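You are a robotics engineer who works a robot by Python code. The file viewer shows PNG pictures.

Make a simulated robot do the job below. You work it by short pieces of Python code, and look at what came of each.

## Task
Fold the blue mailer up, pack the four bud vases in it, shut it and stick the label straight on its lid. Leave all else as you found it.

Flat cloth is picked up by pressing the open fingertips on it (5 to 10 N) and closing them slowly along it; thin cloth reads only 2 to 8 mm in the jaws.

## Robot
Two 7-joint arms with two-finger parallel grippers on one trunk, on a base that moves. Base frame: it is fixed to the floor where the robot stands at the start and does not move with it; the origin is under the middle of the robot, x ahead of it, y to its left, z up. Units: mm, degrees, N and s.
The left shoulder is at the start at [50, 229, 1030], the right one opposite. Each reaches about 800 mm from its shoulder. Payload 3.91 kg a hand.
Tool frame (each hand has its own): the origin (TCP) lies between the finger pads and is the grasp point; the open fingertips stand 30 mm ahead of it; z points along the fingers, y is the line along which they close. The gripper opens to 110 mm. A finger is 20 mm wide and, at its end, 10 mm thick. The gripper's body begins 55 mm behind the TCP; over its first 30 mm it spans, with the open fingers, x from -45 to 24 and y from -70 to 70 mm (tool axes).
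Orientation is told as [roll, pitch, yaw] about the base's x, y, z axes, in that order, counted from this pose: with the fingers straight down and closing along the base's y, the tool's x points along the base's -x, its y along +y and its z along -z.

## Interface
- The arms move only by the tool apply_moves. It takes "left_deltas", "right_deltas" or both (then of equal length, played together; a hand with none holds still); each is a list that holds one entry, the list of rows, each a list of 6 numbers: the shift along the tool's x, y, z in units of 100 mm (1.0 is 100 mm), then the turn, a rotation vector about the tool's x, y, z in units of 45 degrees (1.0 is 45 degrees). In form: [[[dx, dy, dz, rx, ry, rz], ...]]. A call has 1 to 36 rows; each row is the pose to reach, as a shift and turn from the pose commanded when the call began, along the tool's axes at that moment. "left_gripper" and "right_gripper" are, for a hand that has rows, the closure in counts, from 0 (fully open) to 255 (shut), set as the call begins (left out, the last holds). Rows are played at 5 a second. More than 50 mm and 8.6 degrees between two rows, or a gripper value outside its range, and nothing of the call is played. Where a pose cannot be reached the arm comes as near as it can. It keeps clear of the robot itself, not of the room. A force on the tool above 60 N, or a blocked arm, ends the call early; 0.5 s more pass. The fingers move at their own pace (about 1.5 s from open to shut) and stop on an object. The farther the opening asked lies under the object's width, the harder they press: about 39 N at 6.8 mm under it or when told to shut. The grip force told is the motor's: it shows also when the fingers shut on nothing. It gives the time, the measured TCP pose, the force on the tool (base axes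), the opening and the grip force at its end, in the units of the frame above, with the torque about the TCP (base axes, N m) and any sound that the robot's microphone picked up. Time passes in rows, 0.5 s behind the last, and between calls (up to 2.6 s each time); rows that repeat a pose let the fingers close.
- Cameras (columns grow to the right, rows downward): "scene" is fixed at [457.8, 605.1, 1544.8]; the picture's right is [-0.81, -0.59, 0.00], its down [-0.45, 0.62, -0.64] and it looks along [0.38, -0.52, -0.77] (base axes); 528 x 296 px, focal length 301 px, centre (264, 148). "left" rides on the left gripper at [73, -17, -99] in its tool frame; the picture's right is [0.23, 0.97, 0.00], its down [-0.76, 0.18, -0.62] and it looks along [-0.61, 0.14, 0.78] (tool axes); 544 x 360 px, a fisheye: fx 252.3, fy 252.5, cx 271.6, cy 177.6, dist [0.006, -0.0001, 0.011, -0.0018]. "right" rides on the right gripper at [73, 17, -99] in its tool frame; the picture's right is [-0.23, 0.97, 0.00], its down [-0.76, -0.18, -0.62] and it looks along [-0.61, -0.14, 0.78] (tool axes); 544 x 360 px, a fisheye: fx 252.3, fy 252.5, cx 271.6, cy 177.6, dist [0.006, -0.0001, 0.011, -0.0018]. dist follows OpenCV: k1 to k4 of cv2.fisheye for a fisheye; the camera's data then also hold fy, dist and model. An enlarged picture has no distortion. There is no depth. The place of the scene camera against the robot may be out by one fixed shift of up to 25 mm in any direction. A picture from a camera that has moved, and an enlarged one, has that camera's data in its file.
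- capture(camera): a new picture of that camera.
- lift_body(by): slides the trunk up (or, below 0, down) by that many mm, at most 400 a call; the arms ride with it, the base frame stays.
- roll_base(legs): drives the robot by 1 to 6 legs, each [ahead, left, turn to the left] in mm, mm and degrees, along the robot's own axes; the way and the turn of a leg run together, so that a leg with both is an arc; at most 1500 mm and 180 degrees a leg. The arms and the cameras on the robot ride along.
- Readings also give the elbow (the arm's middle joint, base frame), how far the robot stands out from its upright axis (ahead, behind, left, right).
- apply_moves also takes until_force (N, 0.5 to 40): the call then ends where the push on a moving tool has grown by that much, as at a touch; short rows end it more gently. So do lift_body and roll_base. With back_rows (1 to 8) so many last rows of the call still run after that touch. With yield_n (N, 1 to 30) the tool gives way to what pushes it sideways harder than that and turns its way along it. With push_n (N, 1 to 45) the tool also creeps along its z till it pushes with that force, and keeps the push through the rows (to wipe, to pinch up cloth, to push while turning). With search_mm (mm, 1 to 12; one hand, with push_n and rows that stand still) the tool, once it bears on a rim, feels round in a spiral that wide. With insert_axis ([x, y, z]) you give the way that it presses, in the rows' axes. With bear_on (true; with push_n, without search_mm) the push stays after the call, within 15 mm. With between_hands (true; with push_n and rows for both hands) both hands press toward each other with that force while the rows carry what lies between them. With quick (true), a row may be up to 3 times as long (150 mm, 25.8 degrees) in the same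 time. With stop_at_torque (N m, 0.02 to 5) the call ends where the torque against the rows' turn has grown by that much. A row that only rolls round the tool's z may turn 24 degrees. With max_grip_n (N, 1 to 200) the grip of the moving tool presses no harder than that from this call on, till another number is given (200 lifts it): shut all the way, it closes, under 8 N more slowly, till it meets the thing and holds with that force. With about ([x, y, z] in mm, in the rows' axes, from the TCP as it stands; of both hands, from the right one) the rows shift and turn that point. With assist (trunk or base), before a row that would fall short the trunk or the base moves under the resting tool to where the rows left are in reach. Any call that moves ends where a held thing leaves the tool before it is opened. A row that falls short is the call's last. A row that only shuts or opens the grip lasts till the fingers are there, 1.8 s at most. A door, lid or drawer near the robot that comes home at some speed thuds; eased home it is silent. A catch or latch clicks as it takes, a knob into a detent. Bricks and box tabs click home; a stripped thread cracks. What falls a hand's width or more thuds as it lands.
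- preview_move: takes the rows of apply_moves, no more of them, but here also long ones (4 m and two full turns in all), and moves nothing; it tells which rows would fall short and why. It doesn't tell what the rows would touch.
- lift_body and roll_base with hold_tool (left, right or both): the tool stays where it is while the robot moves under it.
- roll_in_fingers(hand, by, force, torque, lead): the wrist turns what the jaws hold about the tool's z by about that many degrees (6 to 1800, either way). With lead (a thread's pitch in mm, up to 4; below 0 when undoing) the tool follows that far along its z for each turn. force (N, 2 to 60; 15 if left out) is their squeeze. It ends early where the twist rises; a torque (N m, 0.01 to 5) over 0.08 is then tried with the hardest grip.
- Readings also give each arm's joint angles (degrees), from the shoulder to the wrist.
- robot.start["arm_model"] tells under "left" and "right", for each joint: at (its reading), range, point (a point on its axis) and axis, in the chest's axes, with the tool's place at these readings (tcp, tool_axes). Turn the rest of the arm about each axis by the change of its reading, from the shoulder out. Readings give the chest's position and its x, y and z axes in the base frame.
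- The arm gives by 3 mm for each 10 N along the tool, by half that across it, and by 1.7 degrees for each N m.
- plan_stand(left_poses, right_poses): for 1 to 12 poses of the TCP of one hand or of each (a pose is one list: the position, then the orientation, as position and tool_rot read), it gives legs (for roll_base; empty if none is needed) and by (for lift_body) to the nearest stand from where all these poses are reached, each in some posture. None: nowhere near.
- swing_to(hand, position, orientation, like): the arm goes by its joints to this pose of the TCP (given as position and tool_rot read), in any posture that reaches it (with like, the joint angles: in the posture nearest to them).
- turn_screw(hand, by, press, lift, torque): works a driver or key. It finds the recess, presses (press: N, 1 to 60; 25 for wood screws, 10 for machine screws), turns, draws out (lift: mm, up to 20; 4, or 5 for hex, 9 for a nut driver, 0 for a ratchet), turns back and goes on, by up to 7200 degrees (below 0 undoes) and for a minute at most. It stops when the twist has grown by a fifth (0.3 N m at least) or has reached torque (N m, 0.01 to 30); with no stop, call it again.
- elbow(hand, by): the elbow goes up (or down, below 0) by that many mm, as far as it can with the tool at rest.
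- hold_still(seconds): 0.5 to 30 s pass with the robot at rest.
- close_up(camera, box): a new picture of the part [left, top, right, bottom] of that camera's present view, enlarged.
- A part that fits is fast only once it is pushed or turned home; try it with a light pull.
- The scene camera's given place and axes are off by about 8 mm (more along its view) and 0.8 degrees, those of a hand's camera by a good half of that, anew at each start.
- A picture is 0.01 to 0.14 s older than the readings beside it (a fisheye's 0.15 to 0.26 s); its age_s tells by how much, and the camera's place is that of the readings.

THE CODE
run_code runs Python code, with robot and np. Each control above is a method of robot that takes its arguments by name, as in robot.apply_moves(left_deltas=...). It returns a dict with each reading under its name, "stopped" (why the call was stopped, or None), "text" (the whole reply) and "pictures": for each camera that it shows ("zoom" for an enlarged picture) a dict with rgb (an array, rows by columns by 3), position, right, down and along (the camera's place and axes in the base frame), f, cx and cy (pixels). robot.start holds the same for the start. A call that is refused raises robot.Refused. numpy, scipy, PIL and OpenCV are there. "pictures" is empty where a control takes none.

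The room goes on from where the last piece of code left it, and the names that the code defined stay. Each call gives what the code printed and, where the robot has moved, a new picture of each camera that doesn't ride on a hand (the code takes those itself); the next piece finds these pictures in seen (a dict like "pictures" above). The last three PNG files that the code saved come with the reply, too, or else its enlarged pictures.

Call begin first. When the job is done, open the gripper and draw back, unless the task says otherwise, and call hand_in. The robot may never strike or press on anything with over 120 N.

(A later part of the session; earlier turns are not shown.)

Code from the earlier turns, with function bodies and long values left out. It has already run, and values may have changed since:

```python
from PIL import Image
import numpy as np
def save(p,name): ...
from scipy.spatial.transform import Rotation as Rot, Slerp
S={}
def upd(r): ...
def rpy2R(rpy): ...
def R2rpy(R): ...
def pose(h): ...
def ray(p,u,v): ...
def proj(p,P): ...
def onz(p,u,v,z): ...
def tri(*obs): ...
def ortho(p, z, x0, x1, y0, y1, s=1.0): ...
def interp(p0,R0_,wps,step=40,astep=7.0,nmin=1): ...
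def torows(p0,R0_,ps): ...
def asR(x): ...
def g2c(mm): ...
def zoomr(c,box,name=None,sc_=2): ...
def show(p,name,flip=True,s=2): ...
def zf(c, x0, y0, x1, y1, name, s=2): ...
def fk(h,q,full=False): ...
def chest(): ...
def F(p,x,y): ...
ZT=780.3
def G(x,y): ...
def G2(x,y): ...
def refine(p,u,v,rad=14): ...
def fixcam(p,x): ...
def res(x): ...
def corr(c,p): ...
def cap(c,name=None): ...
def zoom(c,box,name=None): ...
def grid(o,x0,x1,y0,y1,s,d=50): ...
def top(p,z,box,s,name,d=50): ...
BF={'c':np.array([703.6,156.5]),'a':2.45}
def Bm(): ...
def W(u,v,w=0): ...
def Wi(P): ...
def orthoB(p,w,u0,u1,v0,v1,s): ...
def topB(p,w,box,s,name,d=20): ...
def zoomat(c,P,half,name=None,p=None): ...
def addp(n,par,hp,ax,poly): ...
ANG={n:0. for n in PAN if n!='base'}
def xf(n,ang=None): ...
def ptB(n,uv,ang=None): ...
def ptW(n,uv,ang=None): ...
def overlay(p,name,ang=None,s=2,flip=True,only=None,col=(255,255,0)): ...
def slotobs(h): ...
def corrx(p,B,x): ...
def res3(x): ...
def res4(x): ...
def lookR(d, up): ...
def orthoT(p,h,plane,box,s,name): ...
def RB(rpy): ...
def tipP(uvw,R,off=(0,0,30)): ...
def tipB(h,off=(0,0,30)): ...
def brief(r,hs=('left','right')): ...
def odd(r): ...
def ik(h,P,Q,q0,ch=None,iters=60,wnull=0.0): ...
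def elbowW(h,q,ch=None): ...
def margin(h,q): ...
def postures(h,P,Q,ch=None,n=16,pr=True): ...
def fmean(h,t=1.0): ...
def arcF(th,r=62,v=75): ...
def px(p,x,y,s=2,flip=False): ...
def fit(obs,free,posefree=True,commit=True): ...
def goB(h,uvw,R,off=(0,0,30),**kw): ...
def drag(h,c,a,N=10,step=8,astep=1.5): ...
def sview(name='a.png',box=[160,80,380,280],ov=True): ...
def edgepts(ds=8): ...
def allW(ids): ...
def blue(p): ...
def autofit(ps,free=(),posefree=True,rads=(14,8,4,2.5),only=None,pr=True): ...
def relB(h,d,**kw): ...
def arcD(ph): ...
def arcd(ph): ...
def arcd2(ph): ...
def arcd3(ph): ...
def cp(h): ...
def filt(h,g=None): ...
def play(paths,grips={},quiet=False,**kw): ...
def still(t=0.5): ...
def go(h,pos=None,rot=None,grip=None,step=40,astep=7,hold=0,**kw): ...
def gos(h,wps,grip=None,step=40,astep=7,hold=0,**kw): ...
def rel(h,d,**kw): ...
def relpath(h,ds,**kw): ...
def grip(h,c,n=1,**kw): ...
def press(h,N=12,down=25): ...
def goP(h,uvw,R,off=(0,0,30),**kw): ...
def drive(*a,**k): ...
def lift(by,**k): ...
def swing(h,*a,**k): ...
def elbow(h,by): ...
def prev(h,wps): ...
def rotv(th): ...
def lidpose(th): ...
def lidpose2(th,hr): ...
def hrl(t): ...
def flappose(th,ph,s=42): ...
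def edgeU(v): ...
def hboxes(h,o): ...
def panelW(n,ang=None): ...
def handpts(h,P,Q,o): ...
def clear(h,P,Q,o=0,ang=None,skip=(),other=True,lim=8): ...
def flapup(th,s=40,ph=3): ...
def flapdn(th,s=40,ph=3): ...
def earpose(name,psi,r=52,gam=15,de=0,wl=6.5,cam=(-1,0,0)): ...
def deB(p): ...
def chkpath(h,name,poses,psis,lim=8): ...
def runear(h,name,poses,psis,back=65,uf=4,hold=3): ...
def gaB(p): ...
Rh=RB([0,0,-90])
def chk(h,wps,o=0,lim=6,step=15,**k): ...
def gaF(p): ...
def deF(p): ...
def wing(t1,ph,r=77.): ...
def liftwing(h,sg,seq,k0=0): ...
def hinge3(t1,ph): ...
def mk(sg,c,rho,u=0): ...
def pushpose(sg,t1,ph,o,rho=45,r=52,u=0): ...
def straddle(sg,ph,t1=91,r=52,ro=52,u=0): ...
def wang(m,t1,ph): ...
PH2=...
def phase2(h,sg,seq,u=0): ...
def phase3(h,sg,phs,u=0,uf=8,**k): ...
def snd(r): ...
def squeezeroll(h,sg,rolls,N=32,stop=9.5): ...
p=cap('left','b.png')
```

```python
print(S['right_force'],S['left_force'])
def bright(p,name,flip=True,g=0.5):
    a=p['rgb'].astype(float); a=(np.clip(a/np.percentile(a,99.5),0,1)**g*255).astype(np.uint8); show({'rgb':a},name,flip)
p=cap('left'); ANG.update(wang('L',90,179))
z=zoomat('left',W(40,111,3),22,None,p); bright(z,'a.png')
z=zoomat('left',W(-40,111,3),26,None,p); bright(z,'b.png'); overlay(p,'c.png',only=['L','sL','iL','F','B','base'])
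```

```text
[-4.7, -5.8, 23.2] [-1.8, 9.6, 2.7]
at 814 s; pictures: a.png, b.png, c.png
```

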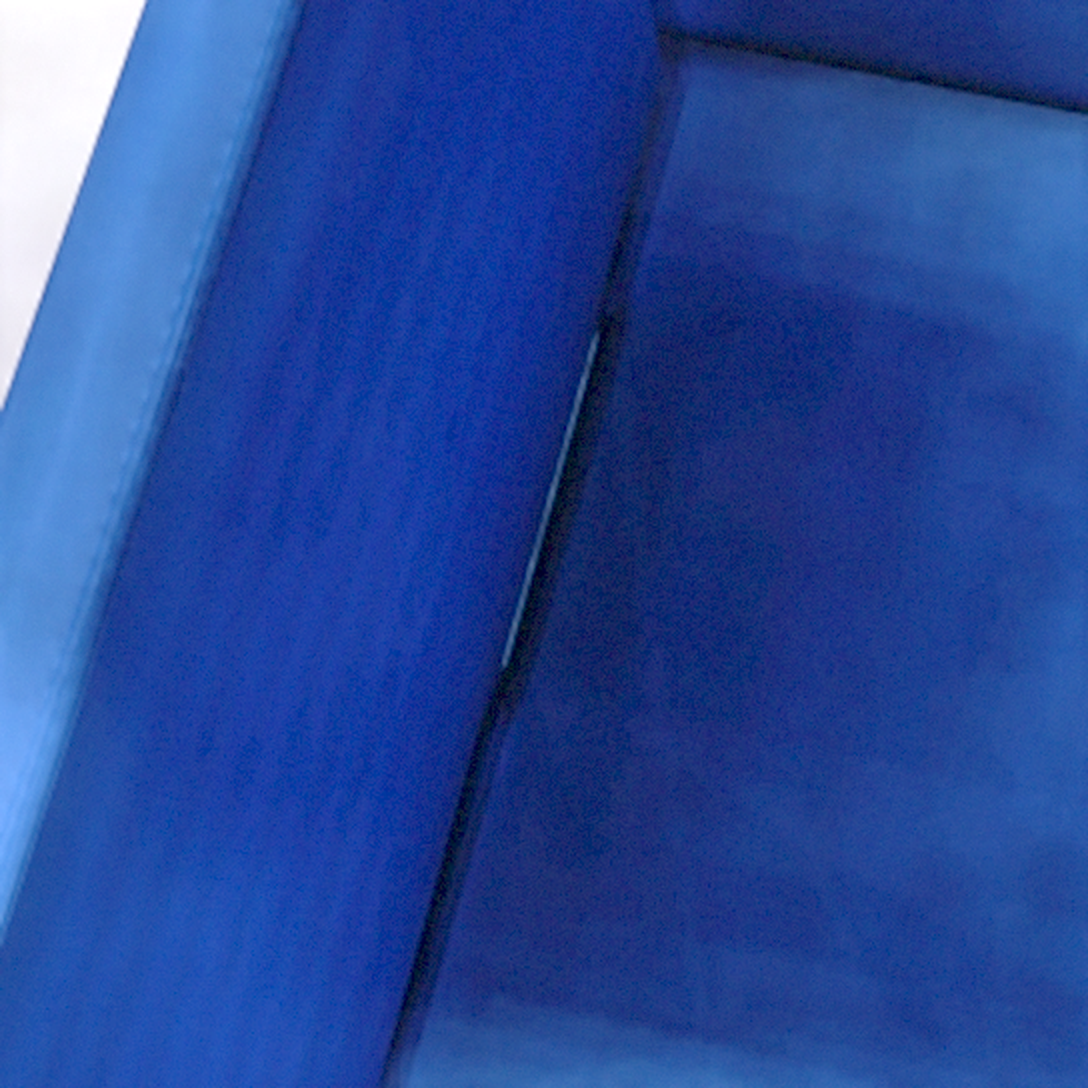

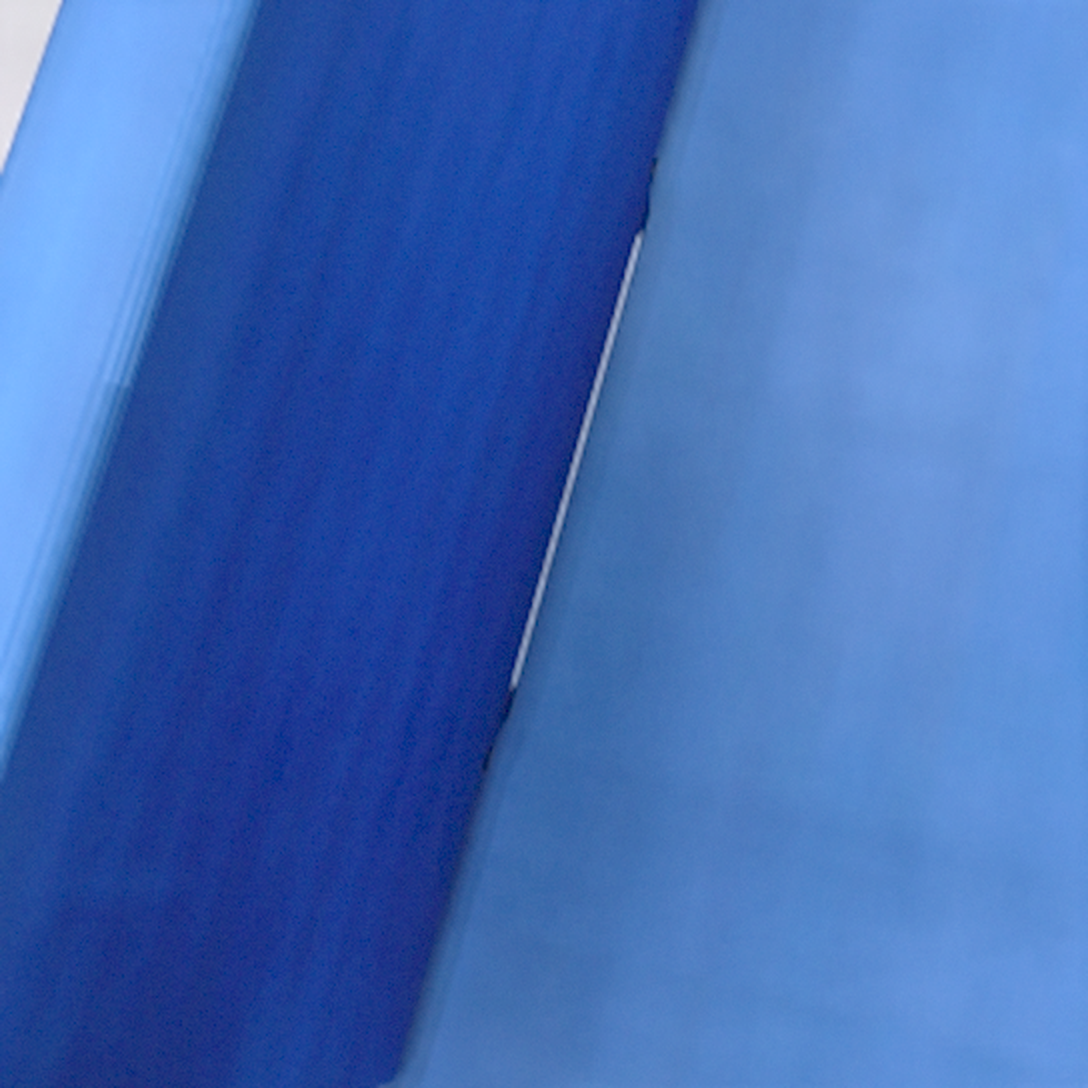

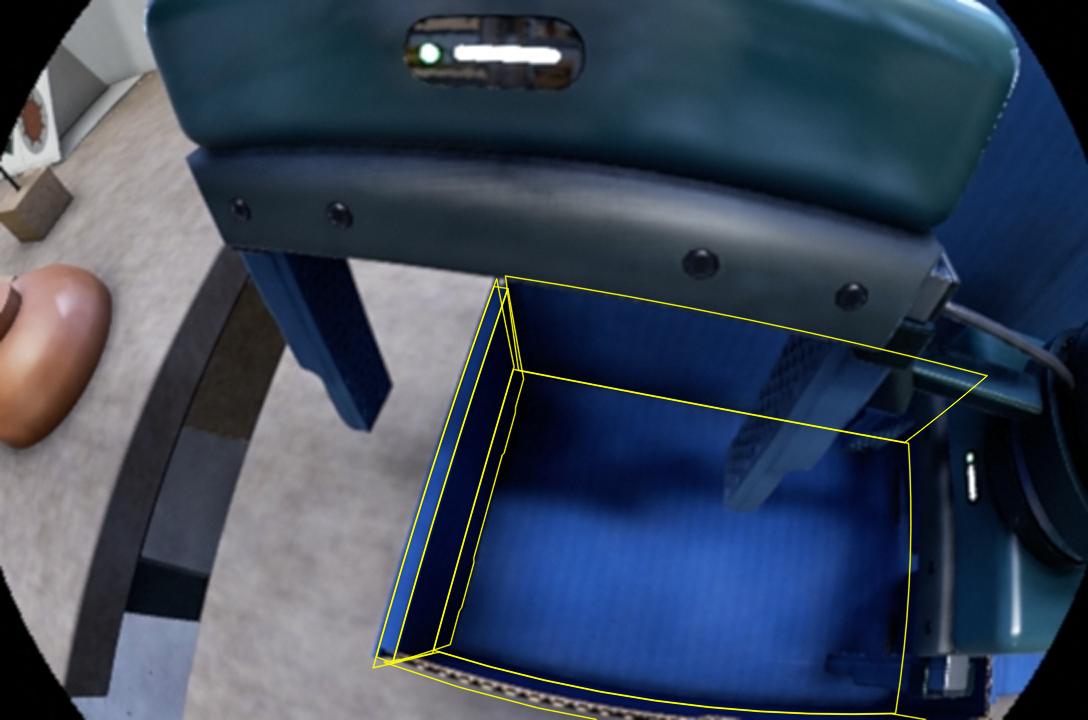

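```python
relB('left',[0,40,0],step=10,quiet=True); print(fmean('left'),S['right_force'])
goB('left',(0,114,100),RB([0,0,0]),grip=255,hold=5,max_grip_n=200); still()
print(tipB('left'))
r=relB('left',[0,0,-25],step=1.5,until_force=2,quiet=True); print(tipB('left'),snd(r))
for N in (6,12):
    r=play({'left':[cp('left')]*6},push_n=N,quiet=True); print(N,tipB('left'),S['left_force'],snd(r))
relB('left',[0,0,25],step=8,quiet=True); goB('left',(5,95,105),RB([0,10,0]),step=15); still(1)
p=cap('left'); z=zoomat('left',W(-40,111,3),26,None,p); bright(z,'a.png'); z=zoomat('left',W(-72,116,78),30,None,p); bright(z,'b.png')
```

```text
[-0.06 -0.13  0.01] [-3.0, -1.1, 22.5]
[  1.72 114.19 100.4 ]
[ -0.76 116.15  82.7 ] []
6 [ -0.69 115.79  82.4 ] [0.6, 2.3, 6.1] []
12 [ -0.77 115.78  82.3 ] [-1.2, 1.7, 12.0] []
at 828 s; pictures: scene, a.png, b.png
```

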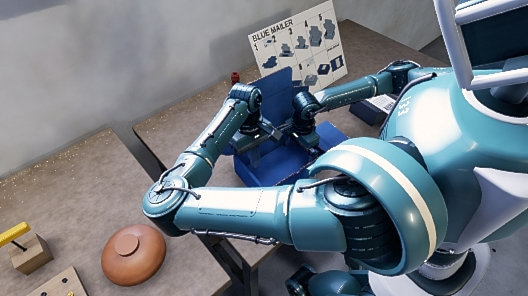

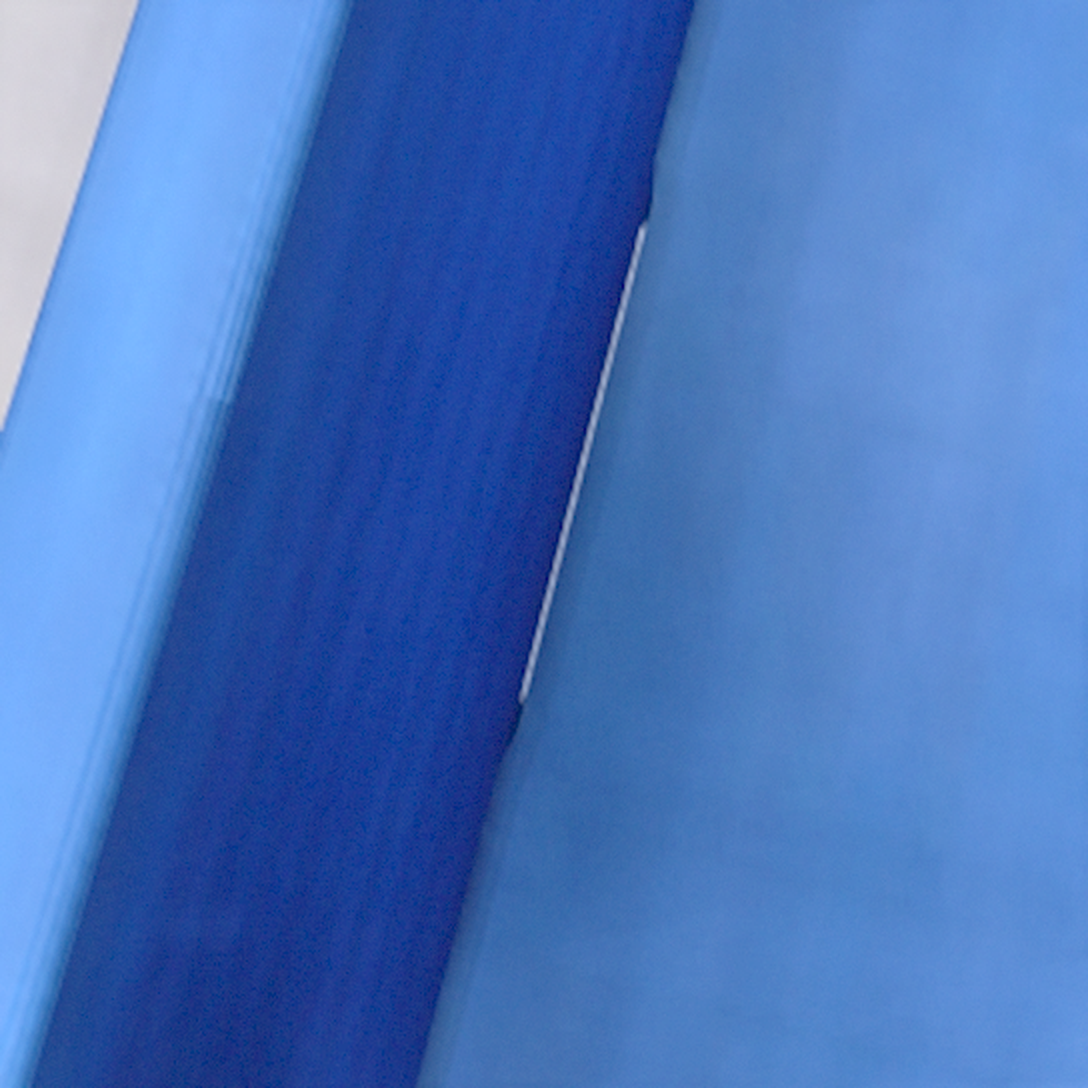

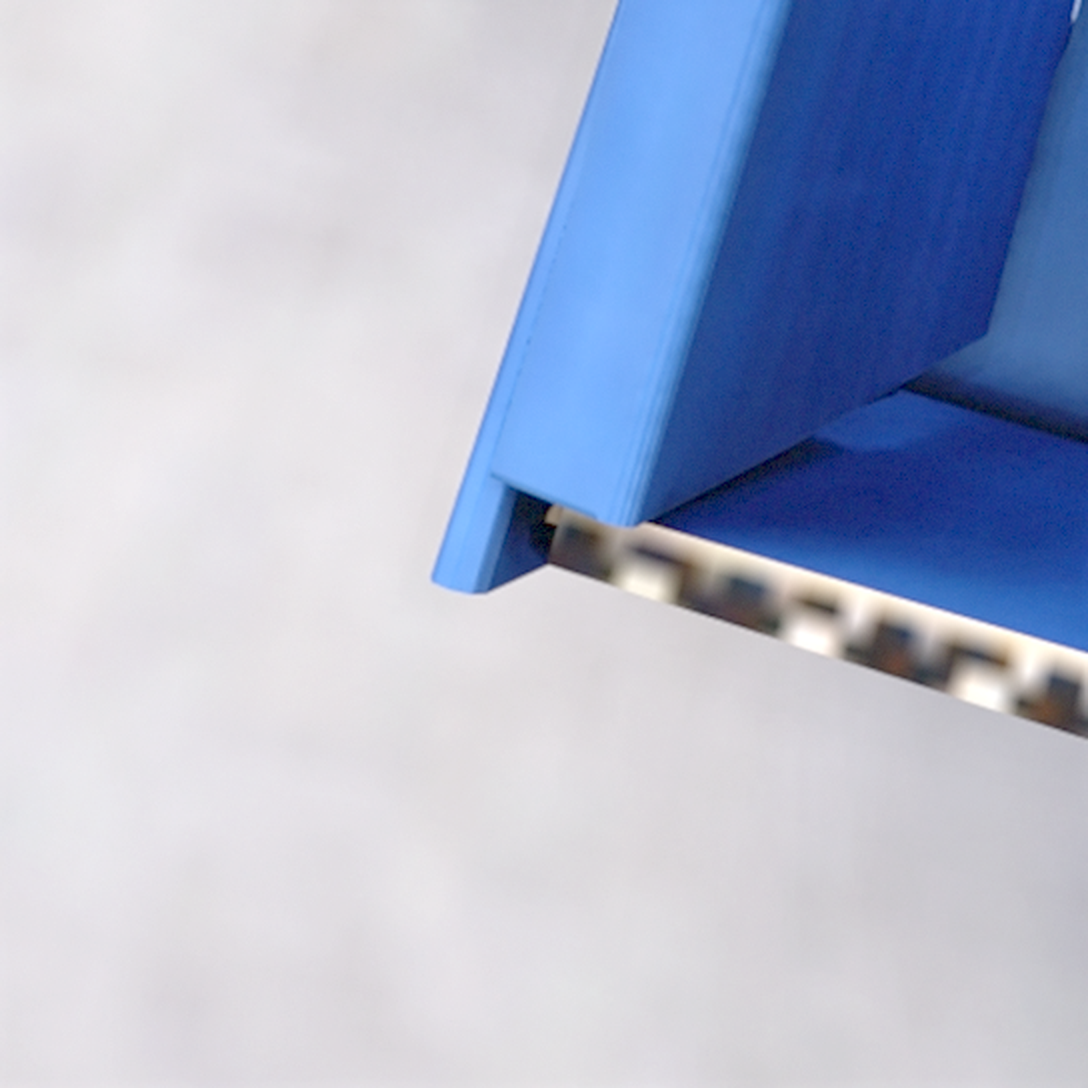

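```python
Rv=RB([0,0,0]); goB('left',(-5,135,105),Rv,grip=g2c(40),hold=3); goB('left',(-25,116,100),Rv); goP('left',(-25,116,50),Rv,step=12)
grip('left',255,n=3,max_grip_n=15); print(S['left_opening'],fmean('left'))
rel('right',[0,0,16],quiet=True); goB('right',(2,-82,12),Rh,grip=g2c(20),hold=6); goB('right',(-18,-82,14),Rh,step=8); goB('right',(-22,-82,100),Rh,step=15)
goB('right',(-45,-150,115),RB([0,0,-45]),step=20)
Rk=RB([35,10,0])
wp=[(tipP((-20,-150,120),RB([10,0,0])),RB([10,0,0])),(tipP((25,-20,95),Rk),Rk)]; chk('right',wp,20)
if prev('right',wp): gos('right',wp,step=20,astep=6,quiet=True)
still(1); p=cap('right','b.png'); z=zoomat('right',W(35,111,3),22,None,p); bright(z,'a.png')
```

```text
8.5 [ 1.04  2.53 -0.02]
right clearance {'lid:mot': 0.0, 'lid:wrist': 4.8, 'dR:mot': 4.7, 'dR:wrist': 5.6, 'tuck:wrist': 0.4}
right every row is in reach
at 847 s; pictures: scene, b.png, a.png
```

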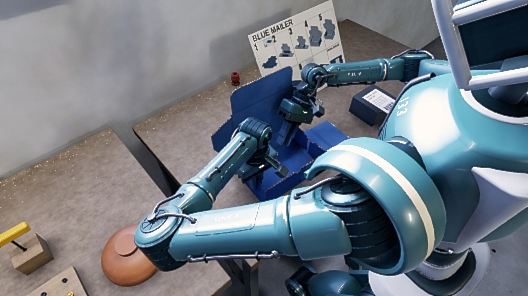

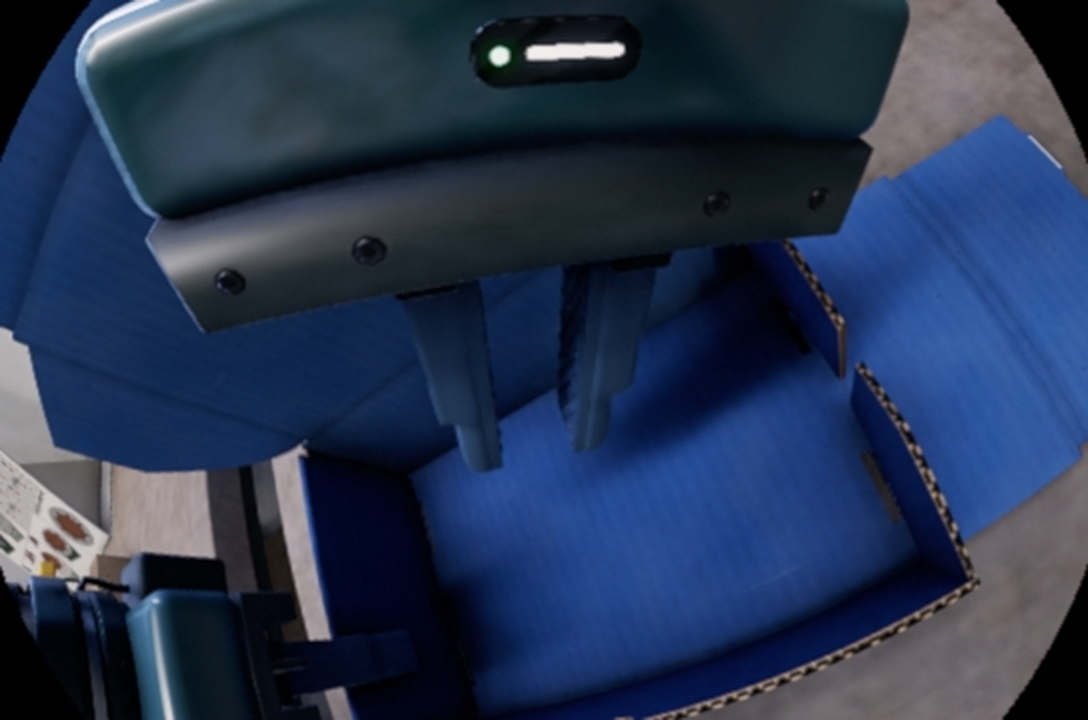

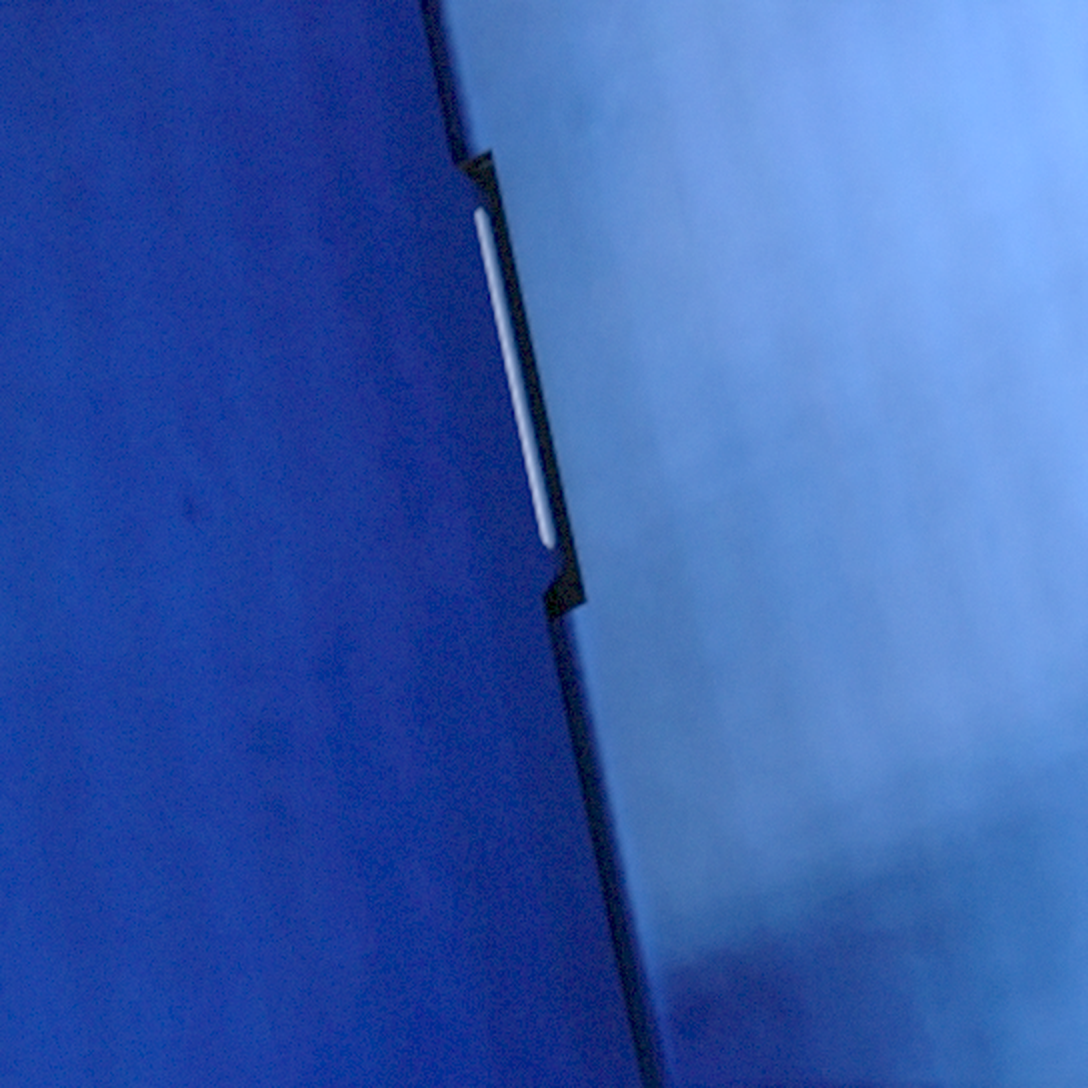

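```python
def rayB(ob):
    o,d=ray(*ob); return Wi(o),Bm().T@d
def atw(ob,w): o,d=rayB(ob); return o+d*(w-o[2])/d[2]
def atv(ob,v): o,d=rayB(ob); return o+d*(v-o[1])/d[1]
e=atw(px(z,538,375,2,True),2.3); print('slot edge',e,atw(px(z,492,151,2,True),2.3),atw(px(z,584,601,2,True),2.3),'slot far',atw(px(z,548,617,2,True),2.3))
for n,xy in dict(whitelow=(521,378),whitetop=(508,380),walledge=(545,597),walledge2=(600,870),shadow=(620,865)).items():
    print(n,[np.round(atv(px(z,*xy,2,True),e[1]+d)[2],1) for d in (0.5,1.4,2.3)])
print(Wi(z['position']))
Image.fromarray((np.clip(z['rgb'][::-1,::-1][50:350,190:340].astype(float)/90,0,1)**0.5*255).astype(np.uint8)).resize((600,1200),Image.BICUBIC).save('a.png')
```

```text
slot edge [ 44.03 110.42   2.3 ] [ 60.11 110.4    2.3 ] [ 28.67 110.47   2.3 ] slot far [ 28.81 113.78   2.3 ]
whitelow [np.float64(3.4), np.float64(2.4), np.float64(1.4)]
whitetop [np.float64(4.7), np.float64(3.7), np.float64(2.7)]
walledge [np.float64(5.4), np.float64(4.4), np.float64(3.4)]
walledge2 [np.float64(5.4), np.float64(4.4), np.float64(3.4)]
shadow [np.float64(3.5), np.float64(2.5), np.float64(1.5)]
[-31.6  -83.52 220.63]
at 847 s; pictures: a.png
```

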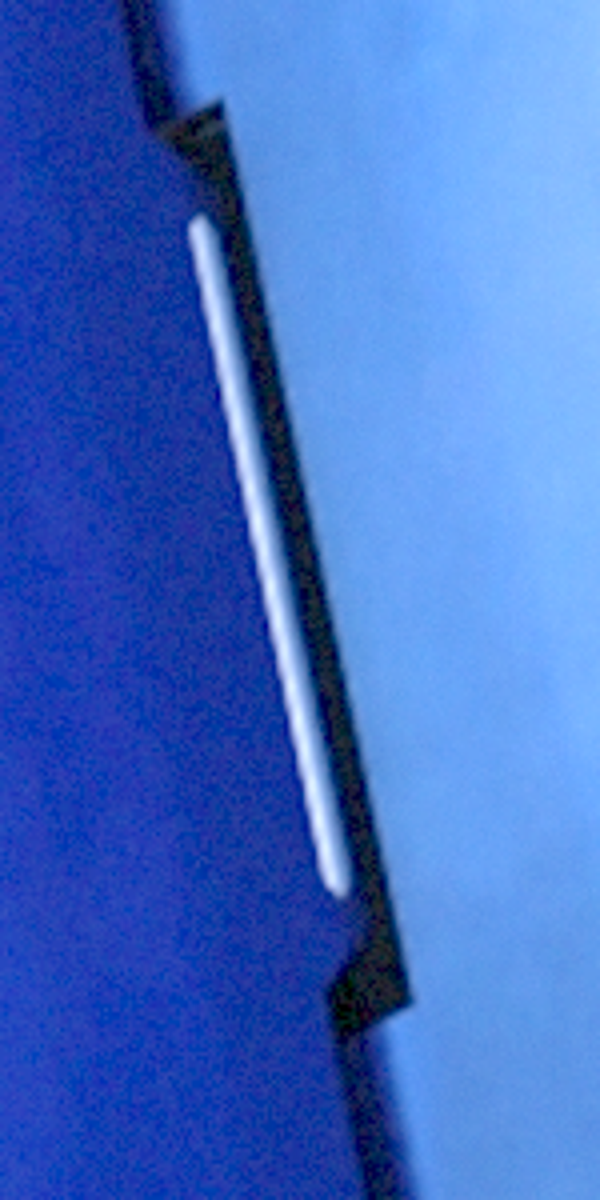

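```python
goB('right',(-20,-170,120),RB([15,5,0]),step=20,grip=g2c(20)); goB('right',(-20,-250,110),RB([10,8,0]),step=20); still(1)
zs=zoom('scene',[150,40,400,280]); pr=cap('right'); autofit([zs,pr],['B'],rads=(8,4,2.5),only=['R','iR','sR','lid','tuck','dR','dL']); overlay(pr,'a.png'); overlay(zs,'b.png',flip=False); print(tipB('left'),S['left_force'])
```

```text
fit [730.34 126.76] -16.3 {'B': (86.6, 0)} n 190 med 0.13
[-24.27 114.27  46.6 ] [-0.6, -0.4, 0.4]
at 852 s; pictures: scene, a.png, b.png
```

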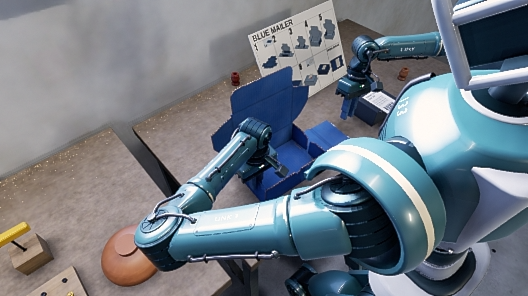

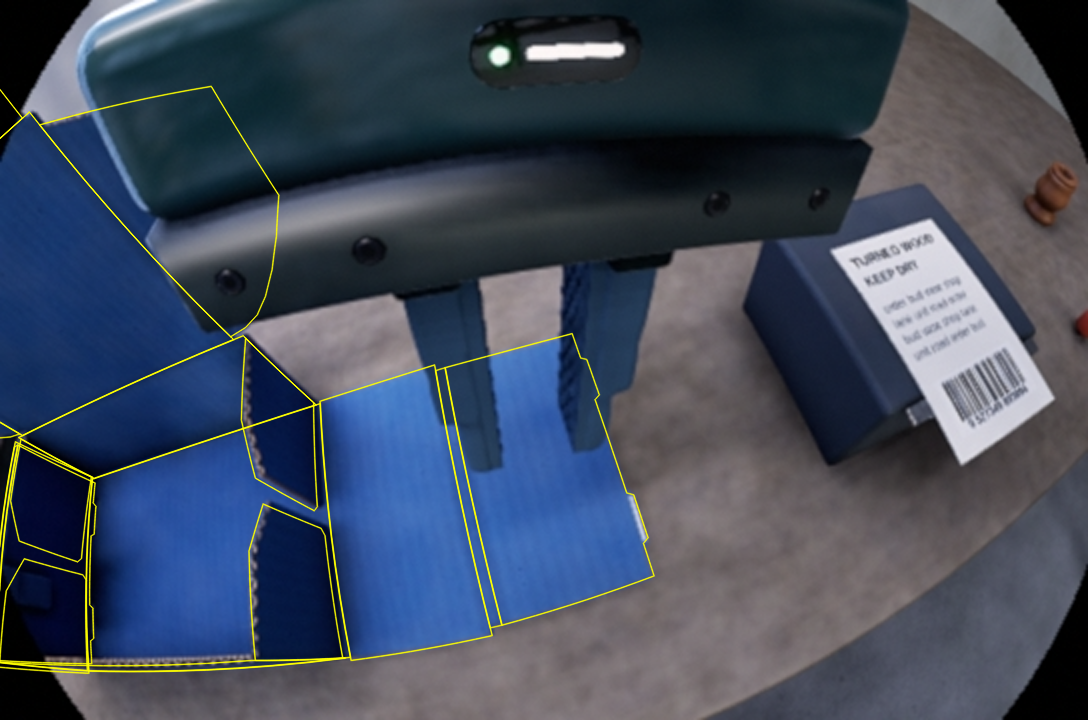

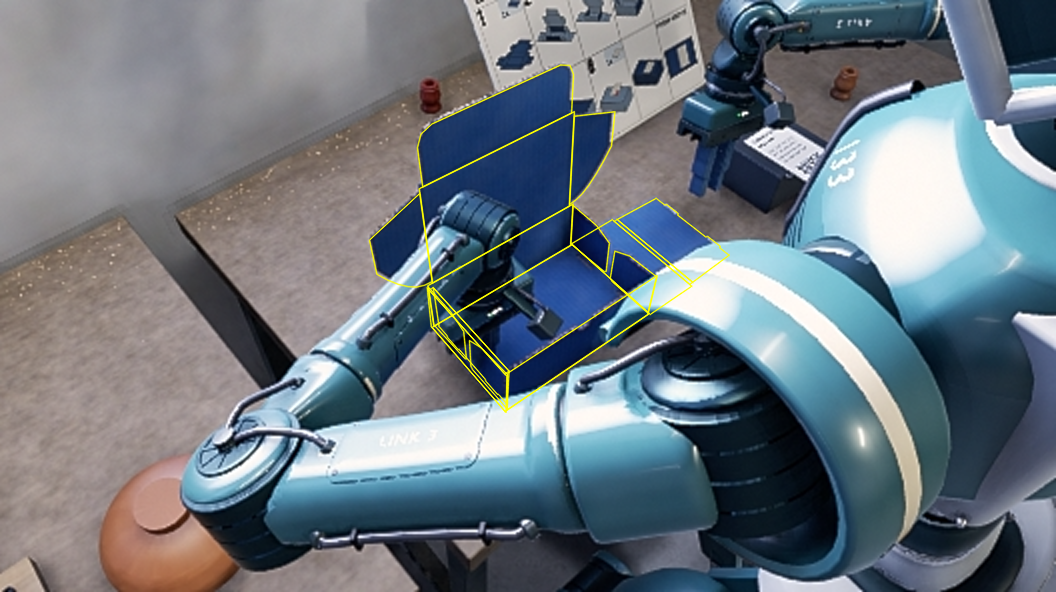

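```python
grip('left',255,n=2,max_grip_n=25)
relpath('left',[(0,0,1.5),(0,0,3)],quiet=True); relB('left',[-15,45,0],step=6,quiet=True); relpath('left',[(0,0,-1.5),(0,0,-3)],quiet=True)
BF['c']=BF['c']+(Bm()@np.array([-15,45,0]))[:2]; still()
zs=zoom('scene',[150,40,400,280]); pr=cap('right'); autofit([zs,pr],['B'],rads=(12,8,4,2.5),only=['R','iR','sR','lid','tuck','dR','dL']); print(S['left_force'])
LH=cp('left')
def rollL(a):
    Rr_=Rot.from_rotvec(Bm()@np.array([-np.radians(a),0,0])).as_matrix(); piv=W(0,120,0); return piv+Rr_@(LH[0]-piv),Rr_@LH[1]
gos('left',[rollL(a) for a in np.arange(1,9.1,1)],quiet=True); print(fmean('left'),S['left_ft_torque'])
Rq=mk(-1,(0,0),45)[1]; wp=[(tipP((0,-315,110),Rq),Rq),(tipP((0,-305,60),Rq),Rq)]
print(Wi(onz(*px(pr,828,464,2,True),ZT)))
gos('right',wp[:1],step=20,astep=6,quiet=True,grip=255); still(); p=cap('right','a.png'); sview('b.png',box=[200,70,420,220],ov=False)
```

```text
fit [727.15 176.27] -16.47 {'B': (86.5, 0)} n 208 med 0.07
[0.6, -0.5, -0.5]
[ 0.01  0.07 -1.18] [0.15, 0.03, 0.0]
[ -31.57 -435.      0.  ]
at 862 s; pictures: scene, a.png, b.png
```

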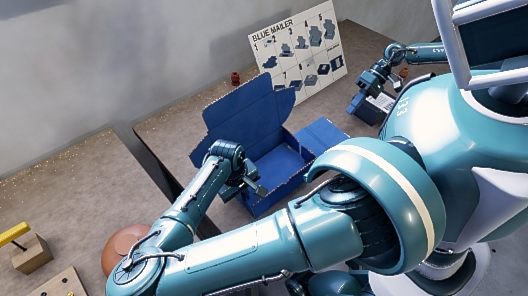

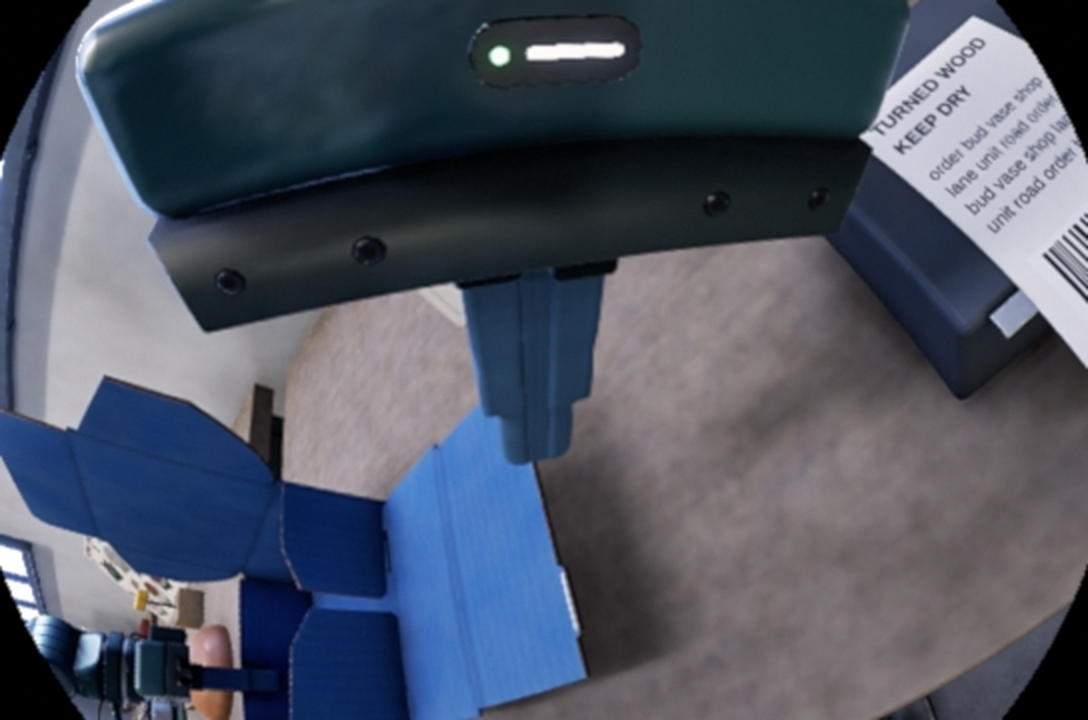

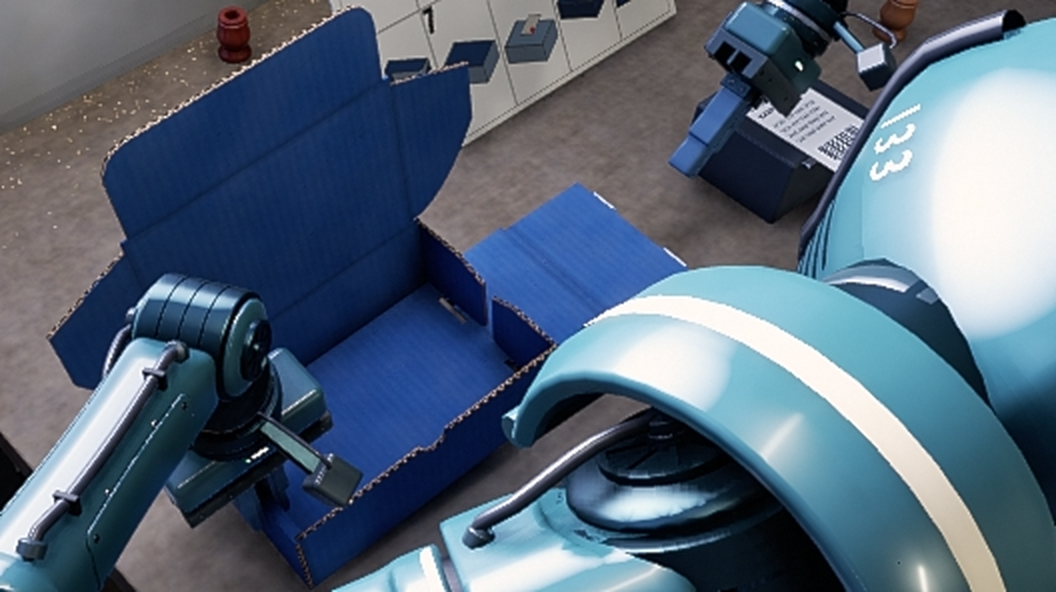

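```python
def atu(ob,u): o,d=rayB(ob); return o+d*(u-o[0])/d[0]
zb=zoom('scene',[200,70,420,220])
print('wing corner',atu(px(p,585,679,2,True),-71),atu(px(zb,578,183),71))
print('disp bottom FL',atw(px(p,961,398,2,True),0),atw(px(zb,771,221),0),'BL',atw(px(zb,697,176),0))
X,e=tri(px(p,965,328,2,True),px(zb,808,168)); print('disp top FL',Wi(X),e)
X,e=tri(px(p,971,16,2,True),px(pr,931,219,2,True)); print('label far right',Wi(X),X,e)
```

```text
wing corner [ -71.   -285.83   80.83] [  71.   -274.49   63.71]
disp bottom FL [ -31.55 -434.3     0.  ] [ -29.72 -436.98    0.  ] BL [  52.13 -428.08    0.  ]
disp top FL [ -39.1  -433.44   79.24] [5.5, 5.5]
label far right [  48.98 -523.31   79.03] [ 625.74 -339.45  859.33] [0.3, 0.3]
at 862 s; pictures: 1007_zoom.png
```

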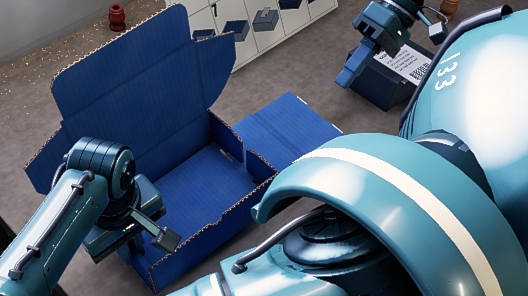

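```python
wp=[mk(-1,c,35) for c in [(303,85),(292,42),(268,12)]]
gos('right',wp[:1],step=15,astep=5,quiet=True); still()
r=gos('right',wp[1:],step=6,quiet=True,until_force=3); print(r['stopped'],tipB('right'),fmean('right'))
gos('left',[rollL(a) for a in np.arange(8,-0.1,-1)],quiet=True); print(fmean('left'),fmean('right'))
relpath('left',[(0,0,-0.8)],quiet=True); print(fmean('left'))
p=cap('right'); ANG.update(wang('R',10,10)); overlay(p,'a.png')
seq=[(8,8),(14,12),(22,16),(30,20),(38,22),(46,24),(54,24),(62,24)]
for t1,ph in seq:
    r=gos('right',[pushpose(-1,t1,ph,0,rho=35,r=60)],step=7,quiet=True,until_force=5); print(t1,Bm().T@fmean('right',0.5),r['stopped'],S['left_force'])
    if r['stopped']: break
ANG.update(wang('R',62,24)); overlay(cap('right'),'b.png')
```

```text
None [  -0.46 -267.49   11.7 ] [-0.11 -0.08 -0.39]
[ 0.35  0.98 -0.39] [-0.35 -0.93 -0.57]
[ 0.17  0.43 -0.5 ]
8 [ 0.14 -1.12 -0.19] None [0.6, 1.1, -0.8]
14 [-0.17 -0.72 -0.59] None [0.0, 0.0, -1.3]
22 [-0.2  -0.06 -1.  ] None [0.2, 0.4, -0.2]
30 [-0.11 -0.64 -0.35] None [-0.2, 0.3, -0.8]
38 [ 0.18 -1.22 -0.74] None [-0.1, 0.8, -0.2]
46 [ 0.25 -0.97 -0.57] None [-0.4, 0.4, 0.1]
54 [ 0.54 -1.05 -0.12] None [-0.2, 0.6, -1.6]
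62 [-0.86 -0.67 -0.37] None [0.4, 1.0, -1.9]
at 888 s; pictures: scene, a.png, b.png
```

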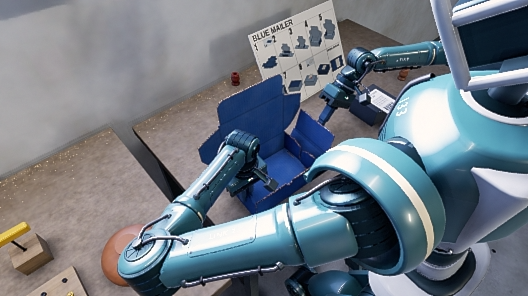

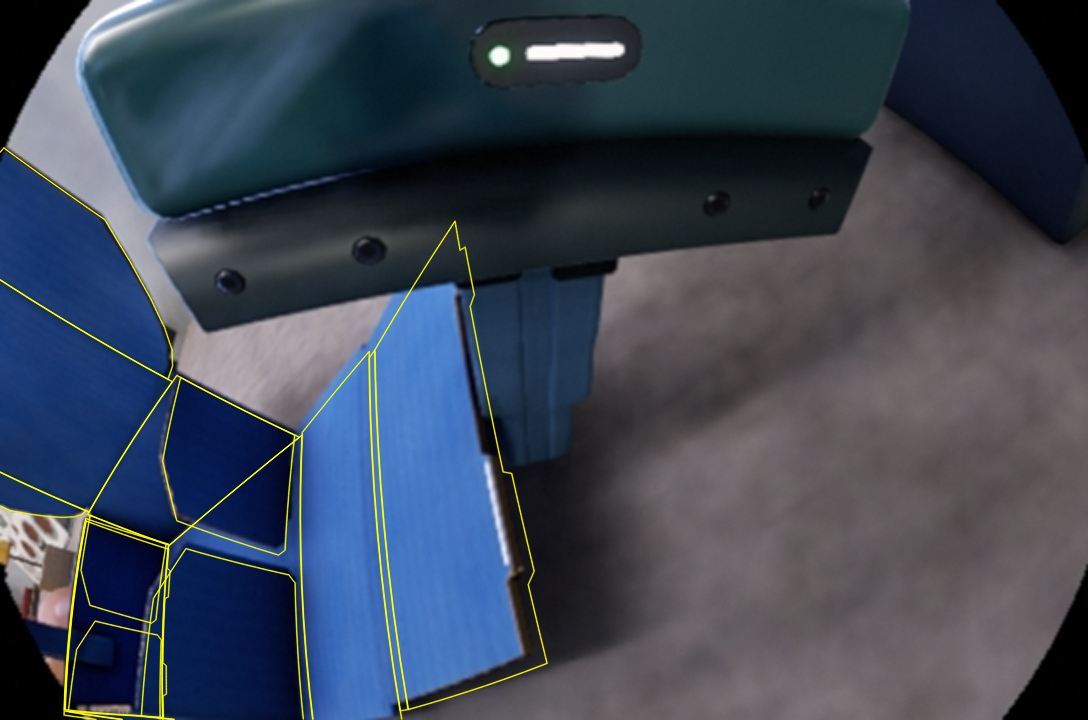

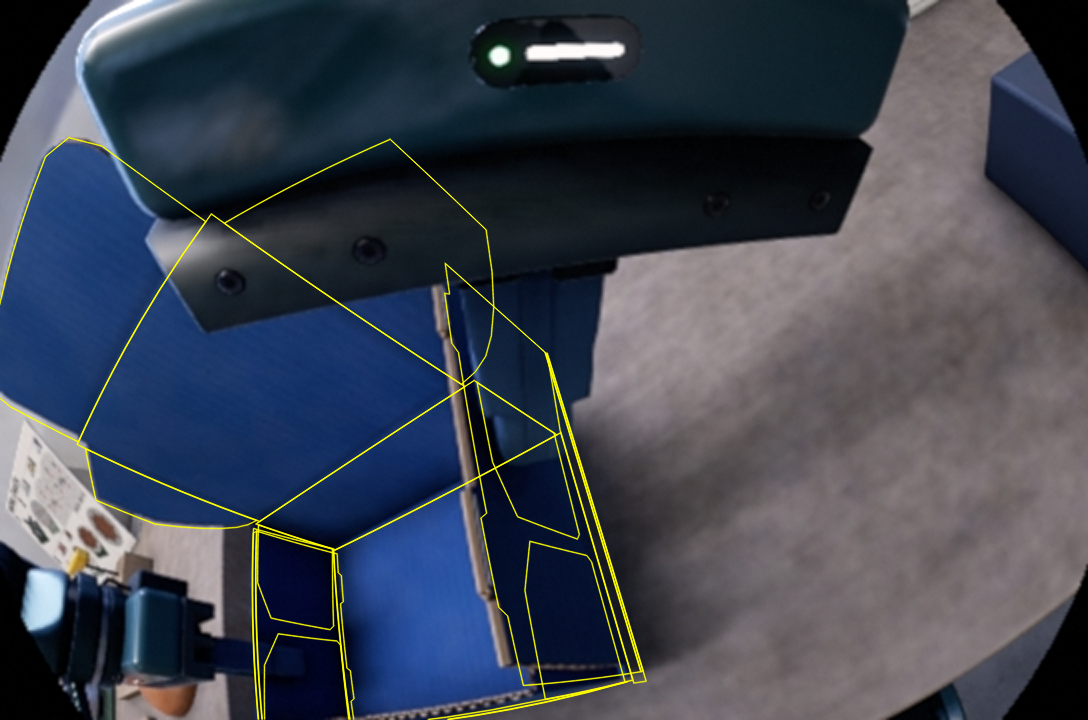

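```python
for t1,ph,o in PH2[5:]: 
    c=clear('right',*pushpose(-1,t1,ph,o),o,wang('R',t1,ph),skip=[('iR','tip')],lim=5)
    if c: print(t1,ph,c)
prev('right',[pushpose(-1,*x) for x in PH2[4:]]+[straddle(-1,p)[0] for p in range(90,181,15)])
gos('right',[pushpose(-1,60,24,0)],step=7,astep=3,quiet=True,max_grip_n=15)
ok=phase2('right',-1,PH2[5:11])
ANG.update(wang('R',91,42)); overlay(cap('right'),'a.png'); print(S['left_force'],S['left_ft_torque']); overlay(cap('left'),'b.png')
```

```text
91 82 {'R:tip-': np.float64(3.1)}
right every row is in reach
68 24 [ 0.17 -0.63  0.24] 50.1 None
75 24 [-0.29 -0.66  0.5 ] 50.1 None
82 24 [ 0.47 -1.06  0.63] 50.1 None
88 25 [-0.13 -1.7   0.08] 83.9 None
91 32 [-0.35 -2.5   0.14] 83.9 None
91 42 [ 0.57 -2.92  0.22] 84.0 None
[0.9, 3.1, -0.4] [0.02, 0.03, 0.05]
at 901 s; pictures: scene, a.png, b.png
```

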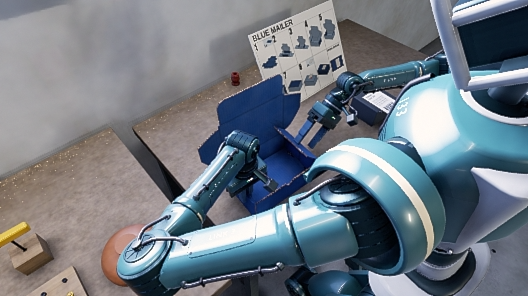

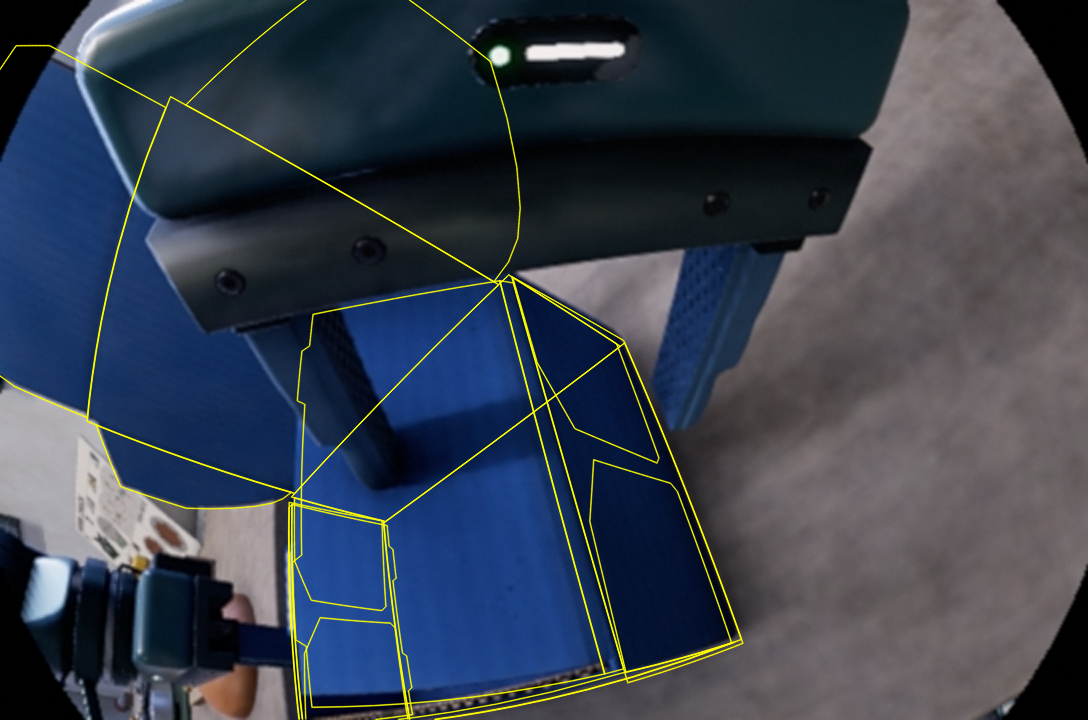

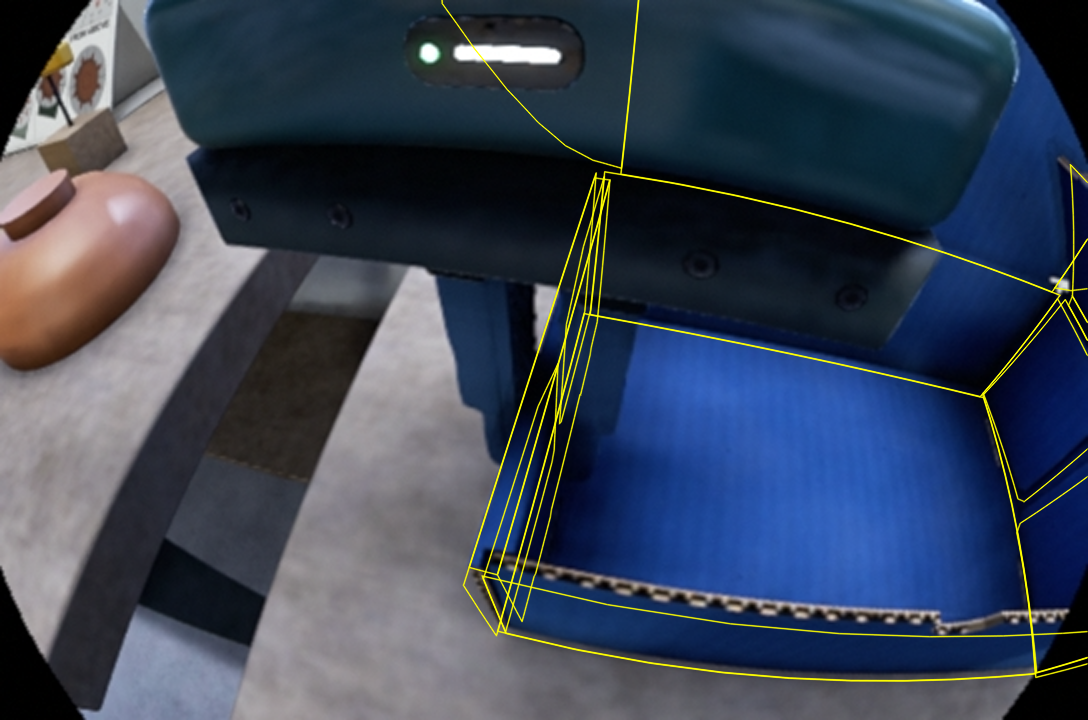

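```python
import inspect
print(PH2)
print(brief(S) if False else '')
print(pose('left'),pose('right'))
print(BF, ANG)
```

```text
[(28, 10, 20), (36, 14, 20), (45, 20, 20), (52, 23, 20), (60, 24, 20), (68, 24, 50), (75, 24, 50), (82, 24, 50), (88, 25, 84), (91, 32, 84), (91, 42, 84), (91, 52, 84), (91, 62, 84), (91, 72, 84), (91, 82, 84)]

(array([735.7, 293.2, 859.8]), array([[-0.96,  0.29, -0.  ],
       [ 0.29,  0.96, -0.  ],
       [ 0.  , -0.  , -1.  ]])) (array([688.8,  44.9, 892.5]), array([[-0.96,  0.2 ,  0.2 ],
       [ 0.28,  0.68,  0.68],
       [ 0.  ,  0.71, -0.71]]))
{'c': array([727.15, 176.27]), 'a': np.float64(-16.471949632312885)} {'F': 91, 'eFL': 90, 'eFR': 90, 'B': np.float64(86.47170456133514), 'eBL': 90, 'eBR': 90, 'L': 90, 'sL': 89.5, 'iL': 89.5, 'R': 91, 'sR': 21.0, 'iR': 21.0, 'lid': 0, 'dL': 3, 'dR': 0.0, 'tuck': 0.0}
at 901 s; pictures: none, as the robot has not moved
```

```python
ok=phase2('right',-1,PH2[11:]); print(ok)
if ok: ok=phase3('right',-1,range(90,151,10)); print(ok)
still(0.5); p=cap('right','r1.png')
```

```text
91 52 [ 0.07 -2.01  0.69] 84.1 None
91 62 [ 0.86 -1.8   1.32] 84.5 None
91 72 [ 0.91 -0.75  2.18] 84.3 None
91 82 [-0.4  -0.27  1.74] 84.3 None
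True
90 [-0.09  0.43  1.78] open 81.2 81.2 g 1.3 None
100 [-0.05 -1.81  0.83] open 74.6 73.3 g 1.6 None
110 [-0.1  -1.57  2.19] open 67.5 67.9 g 0.5 None
120 [-0.11 -1.41  2.81] open 60.0 60.5 g 0.9 None
130 [-0.42 -1.18  1.01] open 52.0 50.9 g 2.4 None
140 [-0.13 -0.11  0.79] open 43.7 44.9 g 2.3 stopped in row 4 (right hand): the held thing left the tool; the commanded pose is now the measured one
False
at 917 s; pictures: scene, r1.png
```

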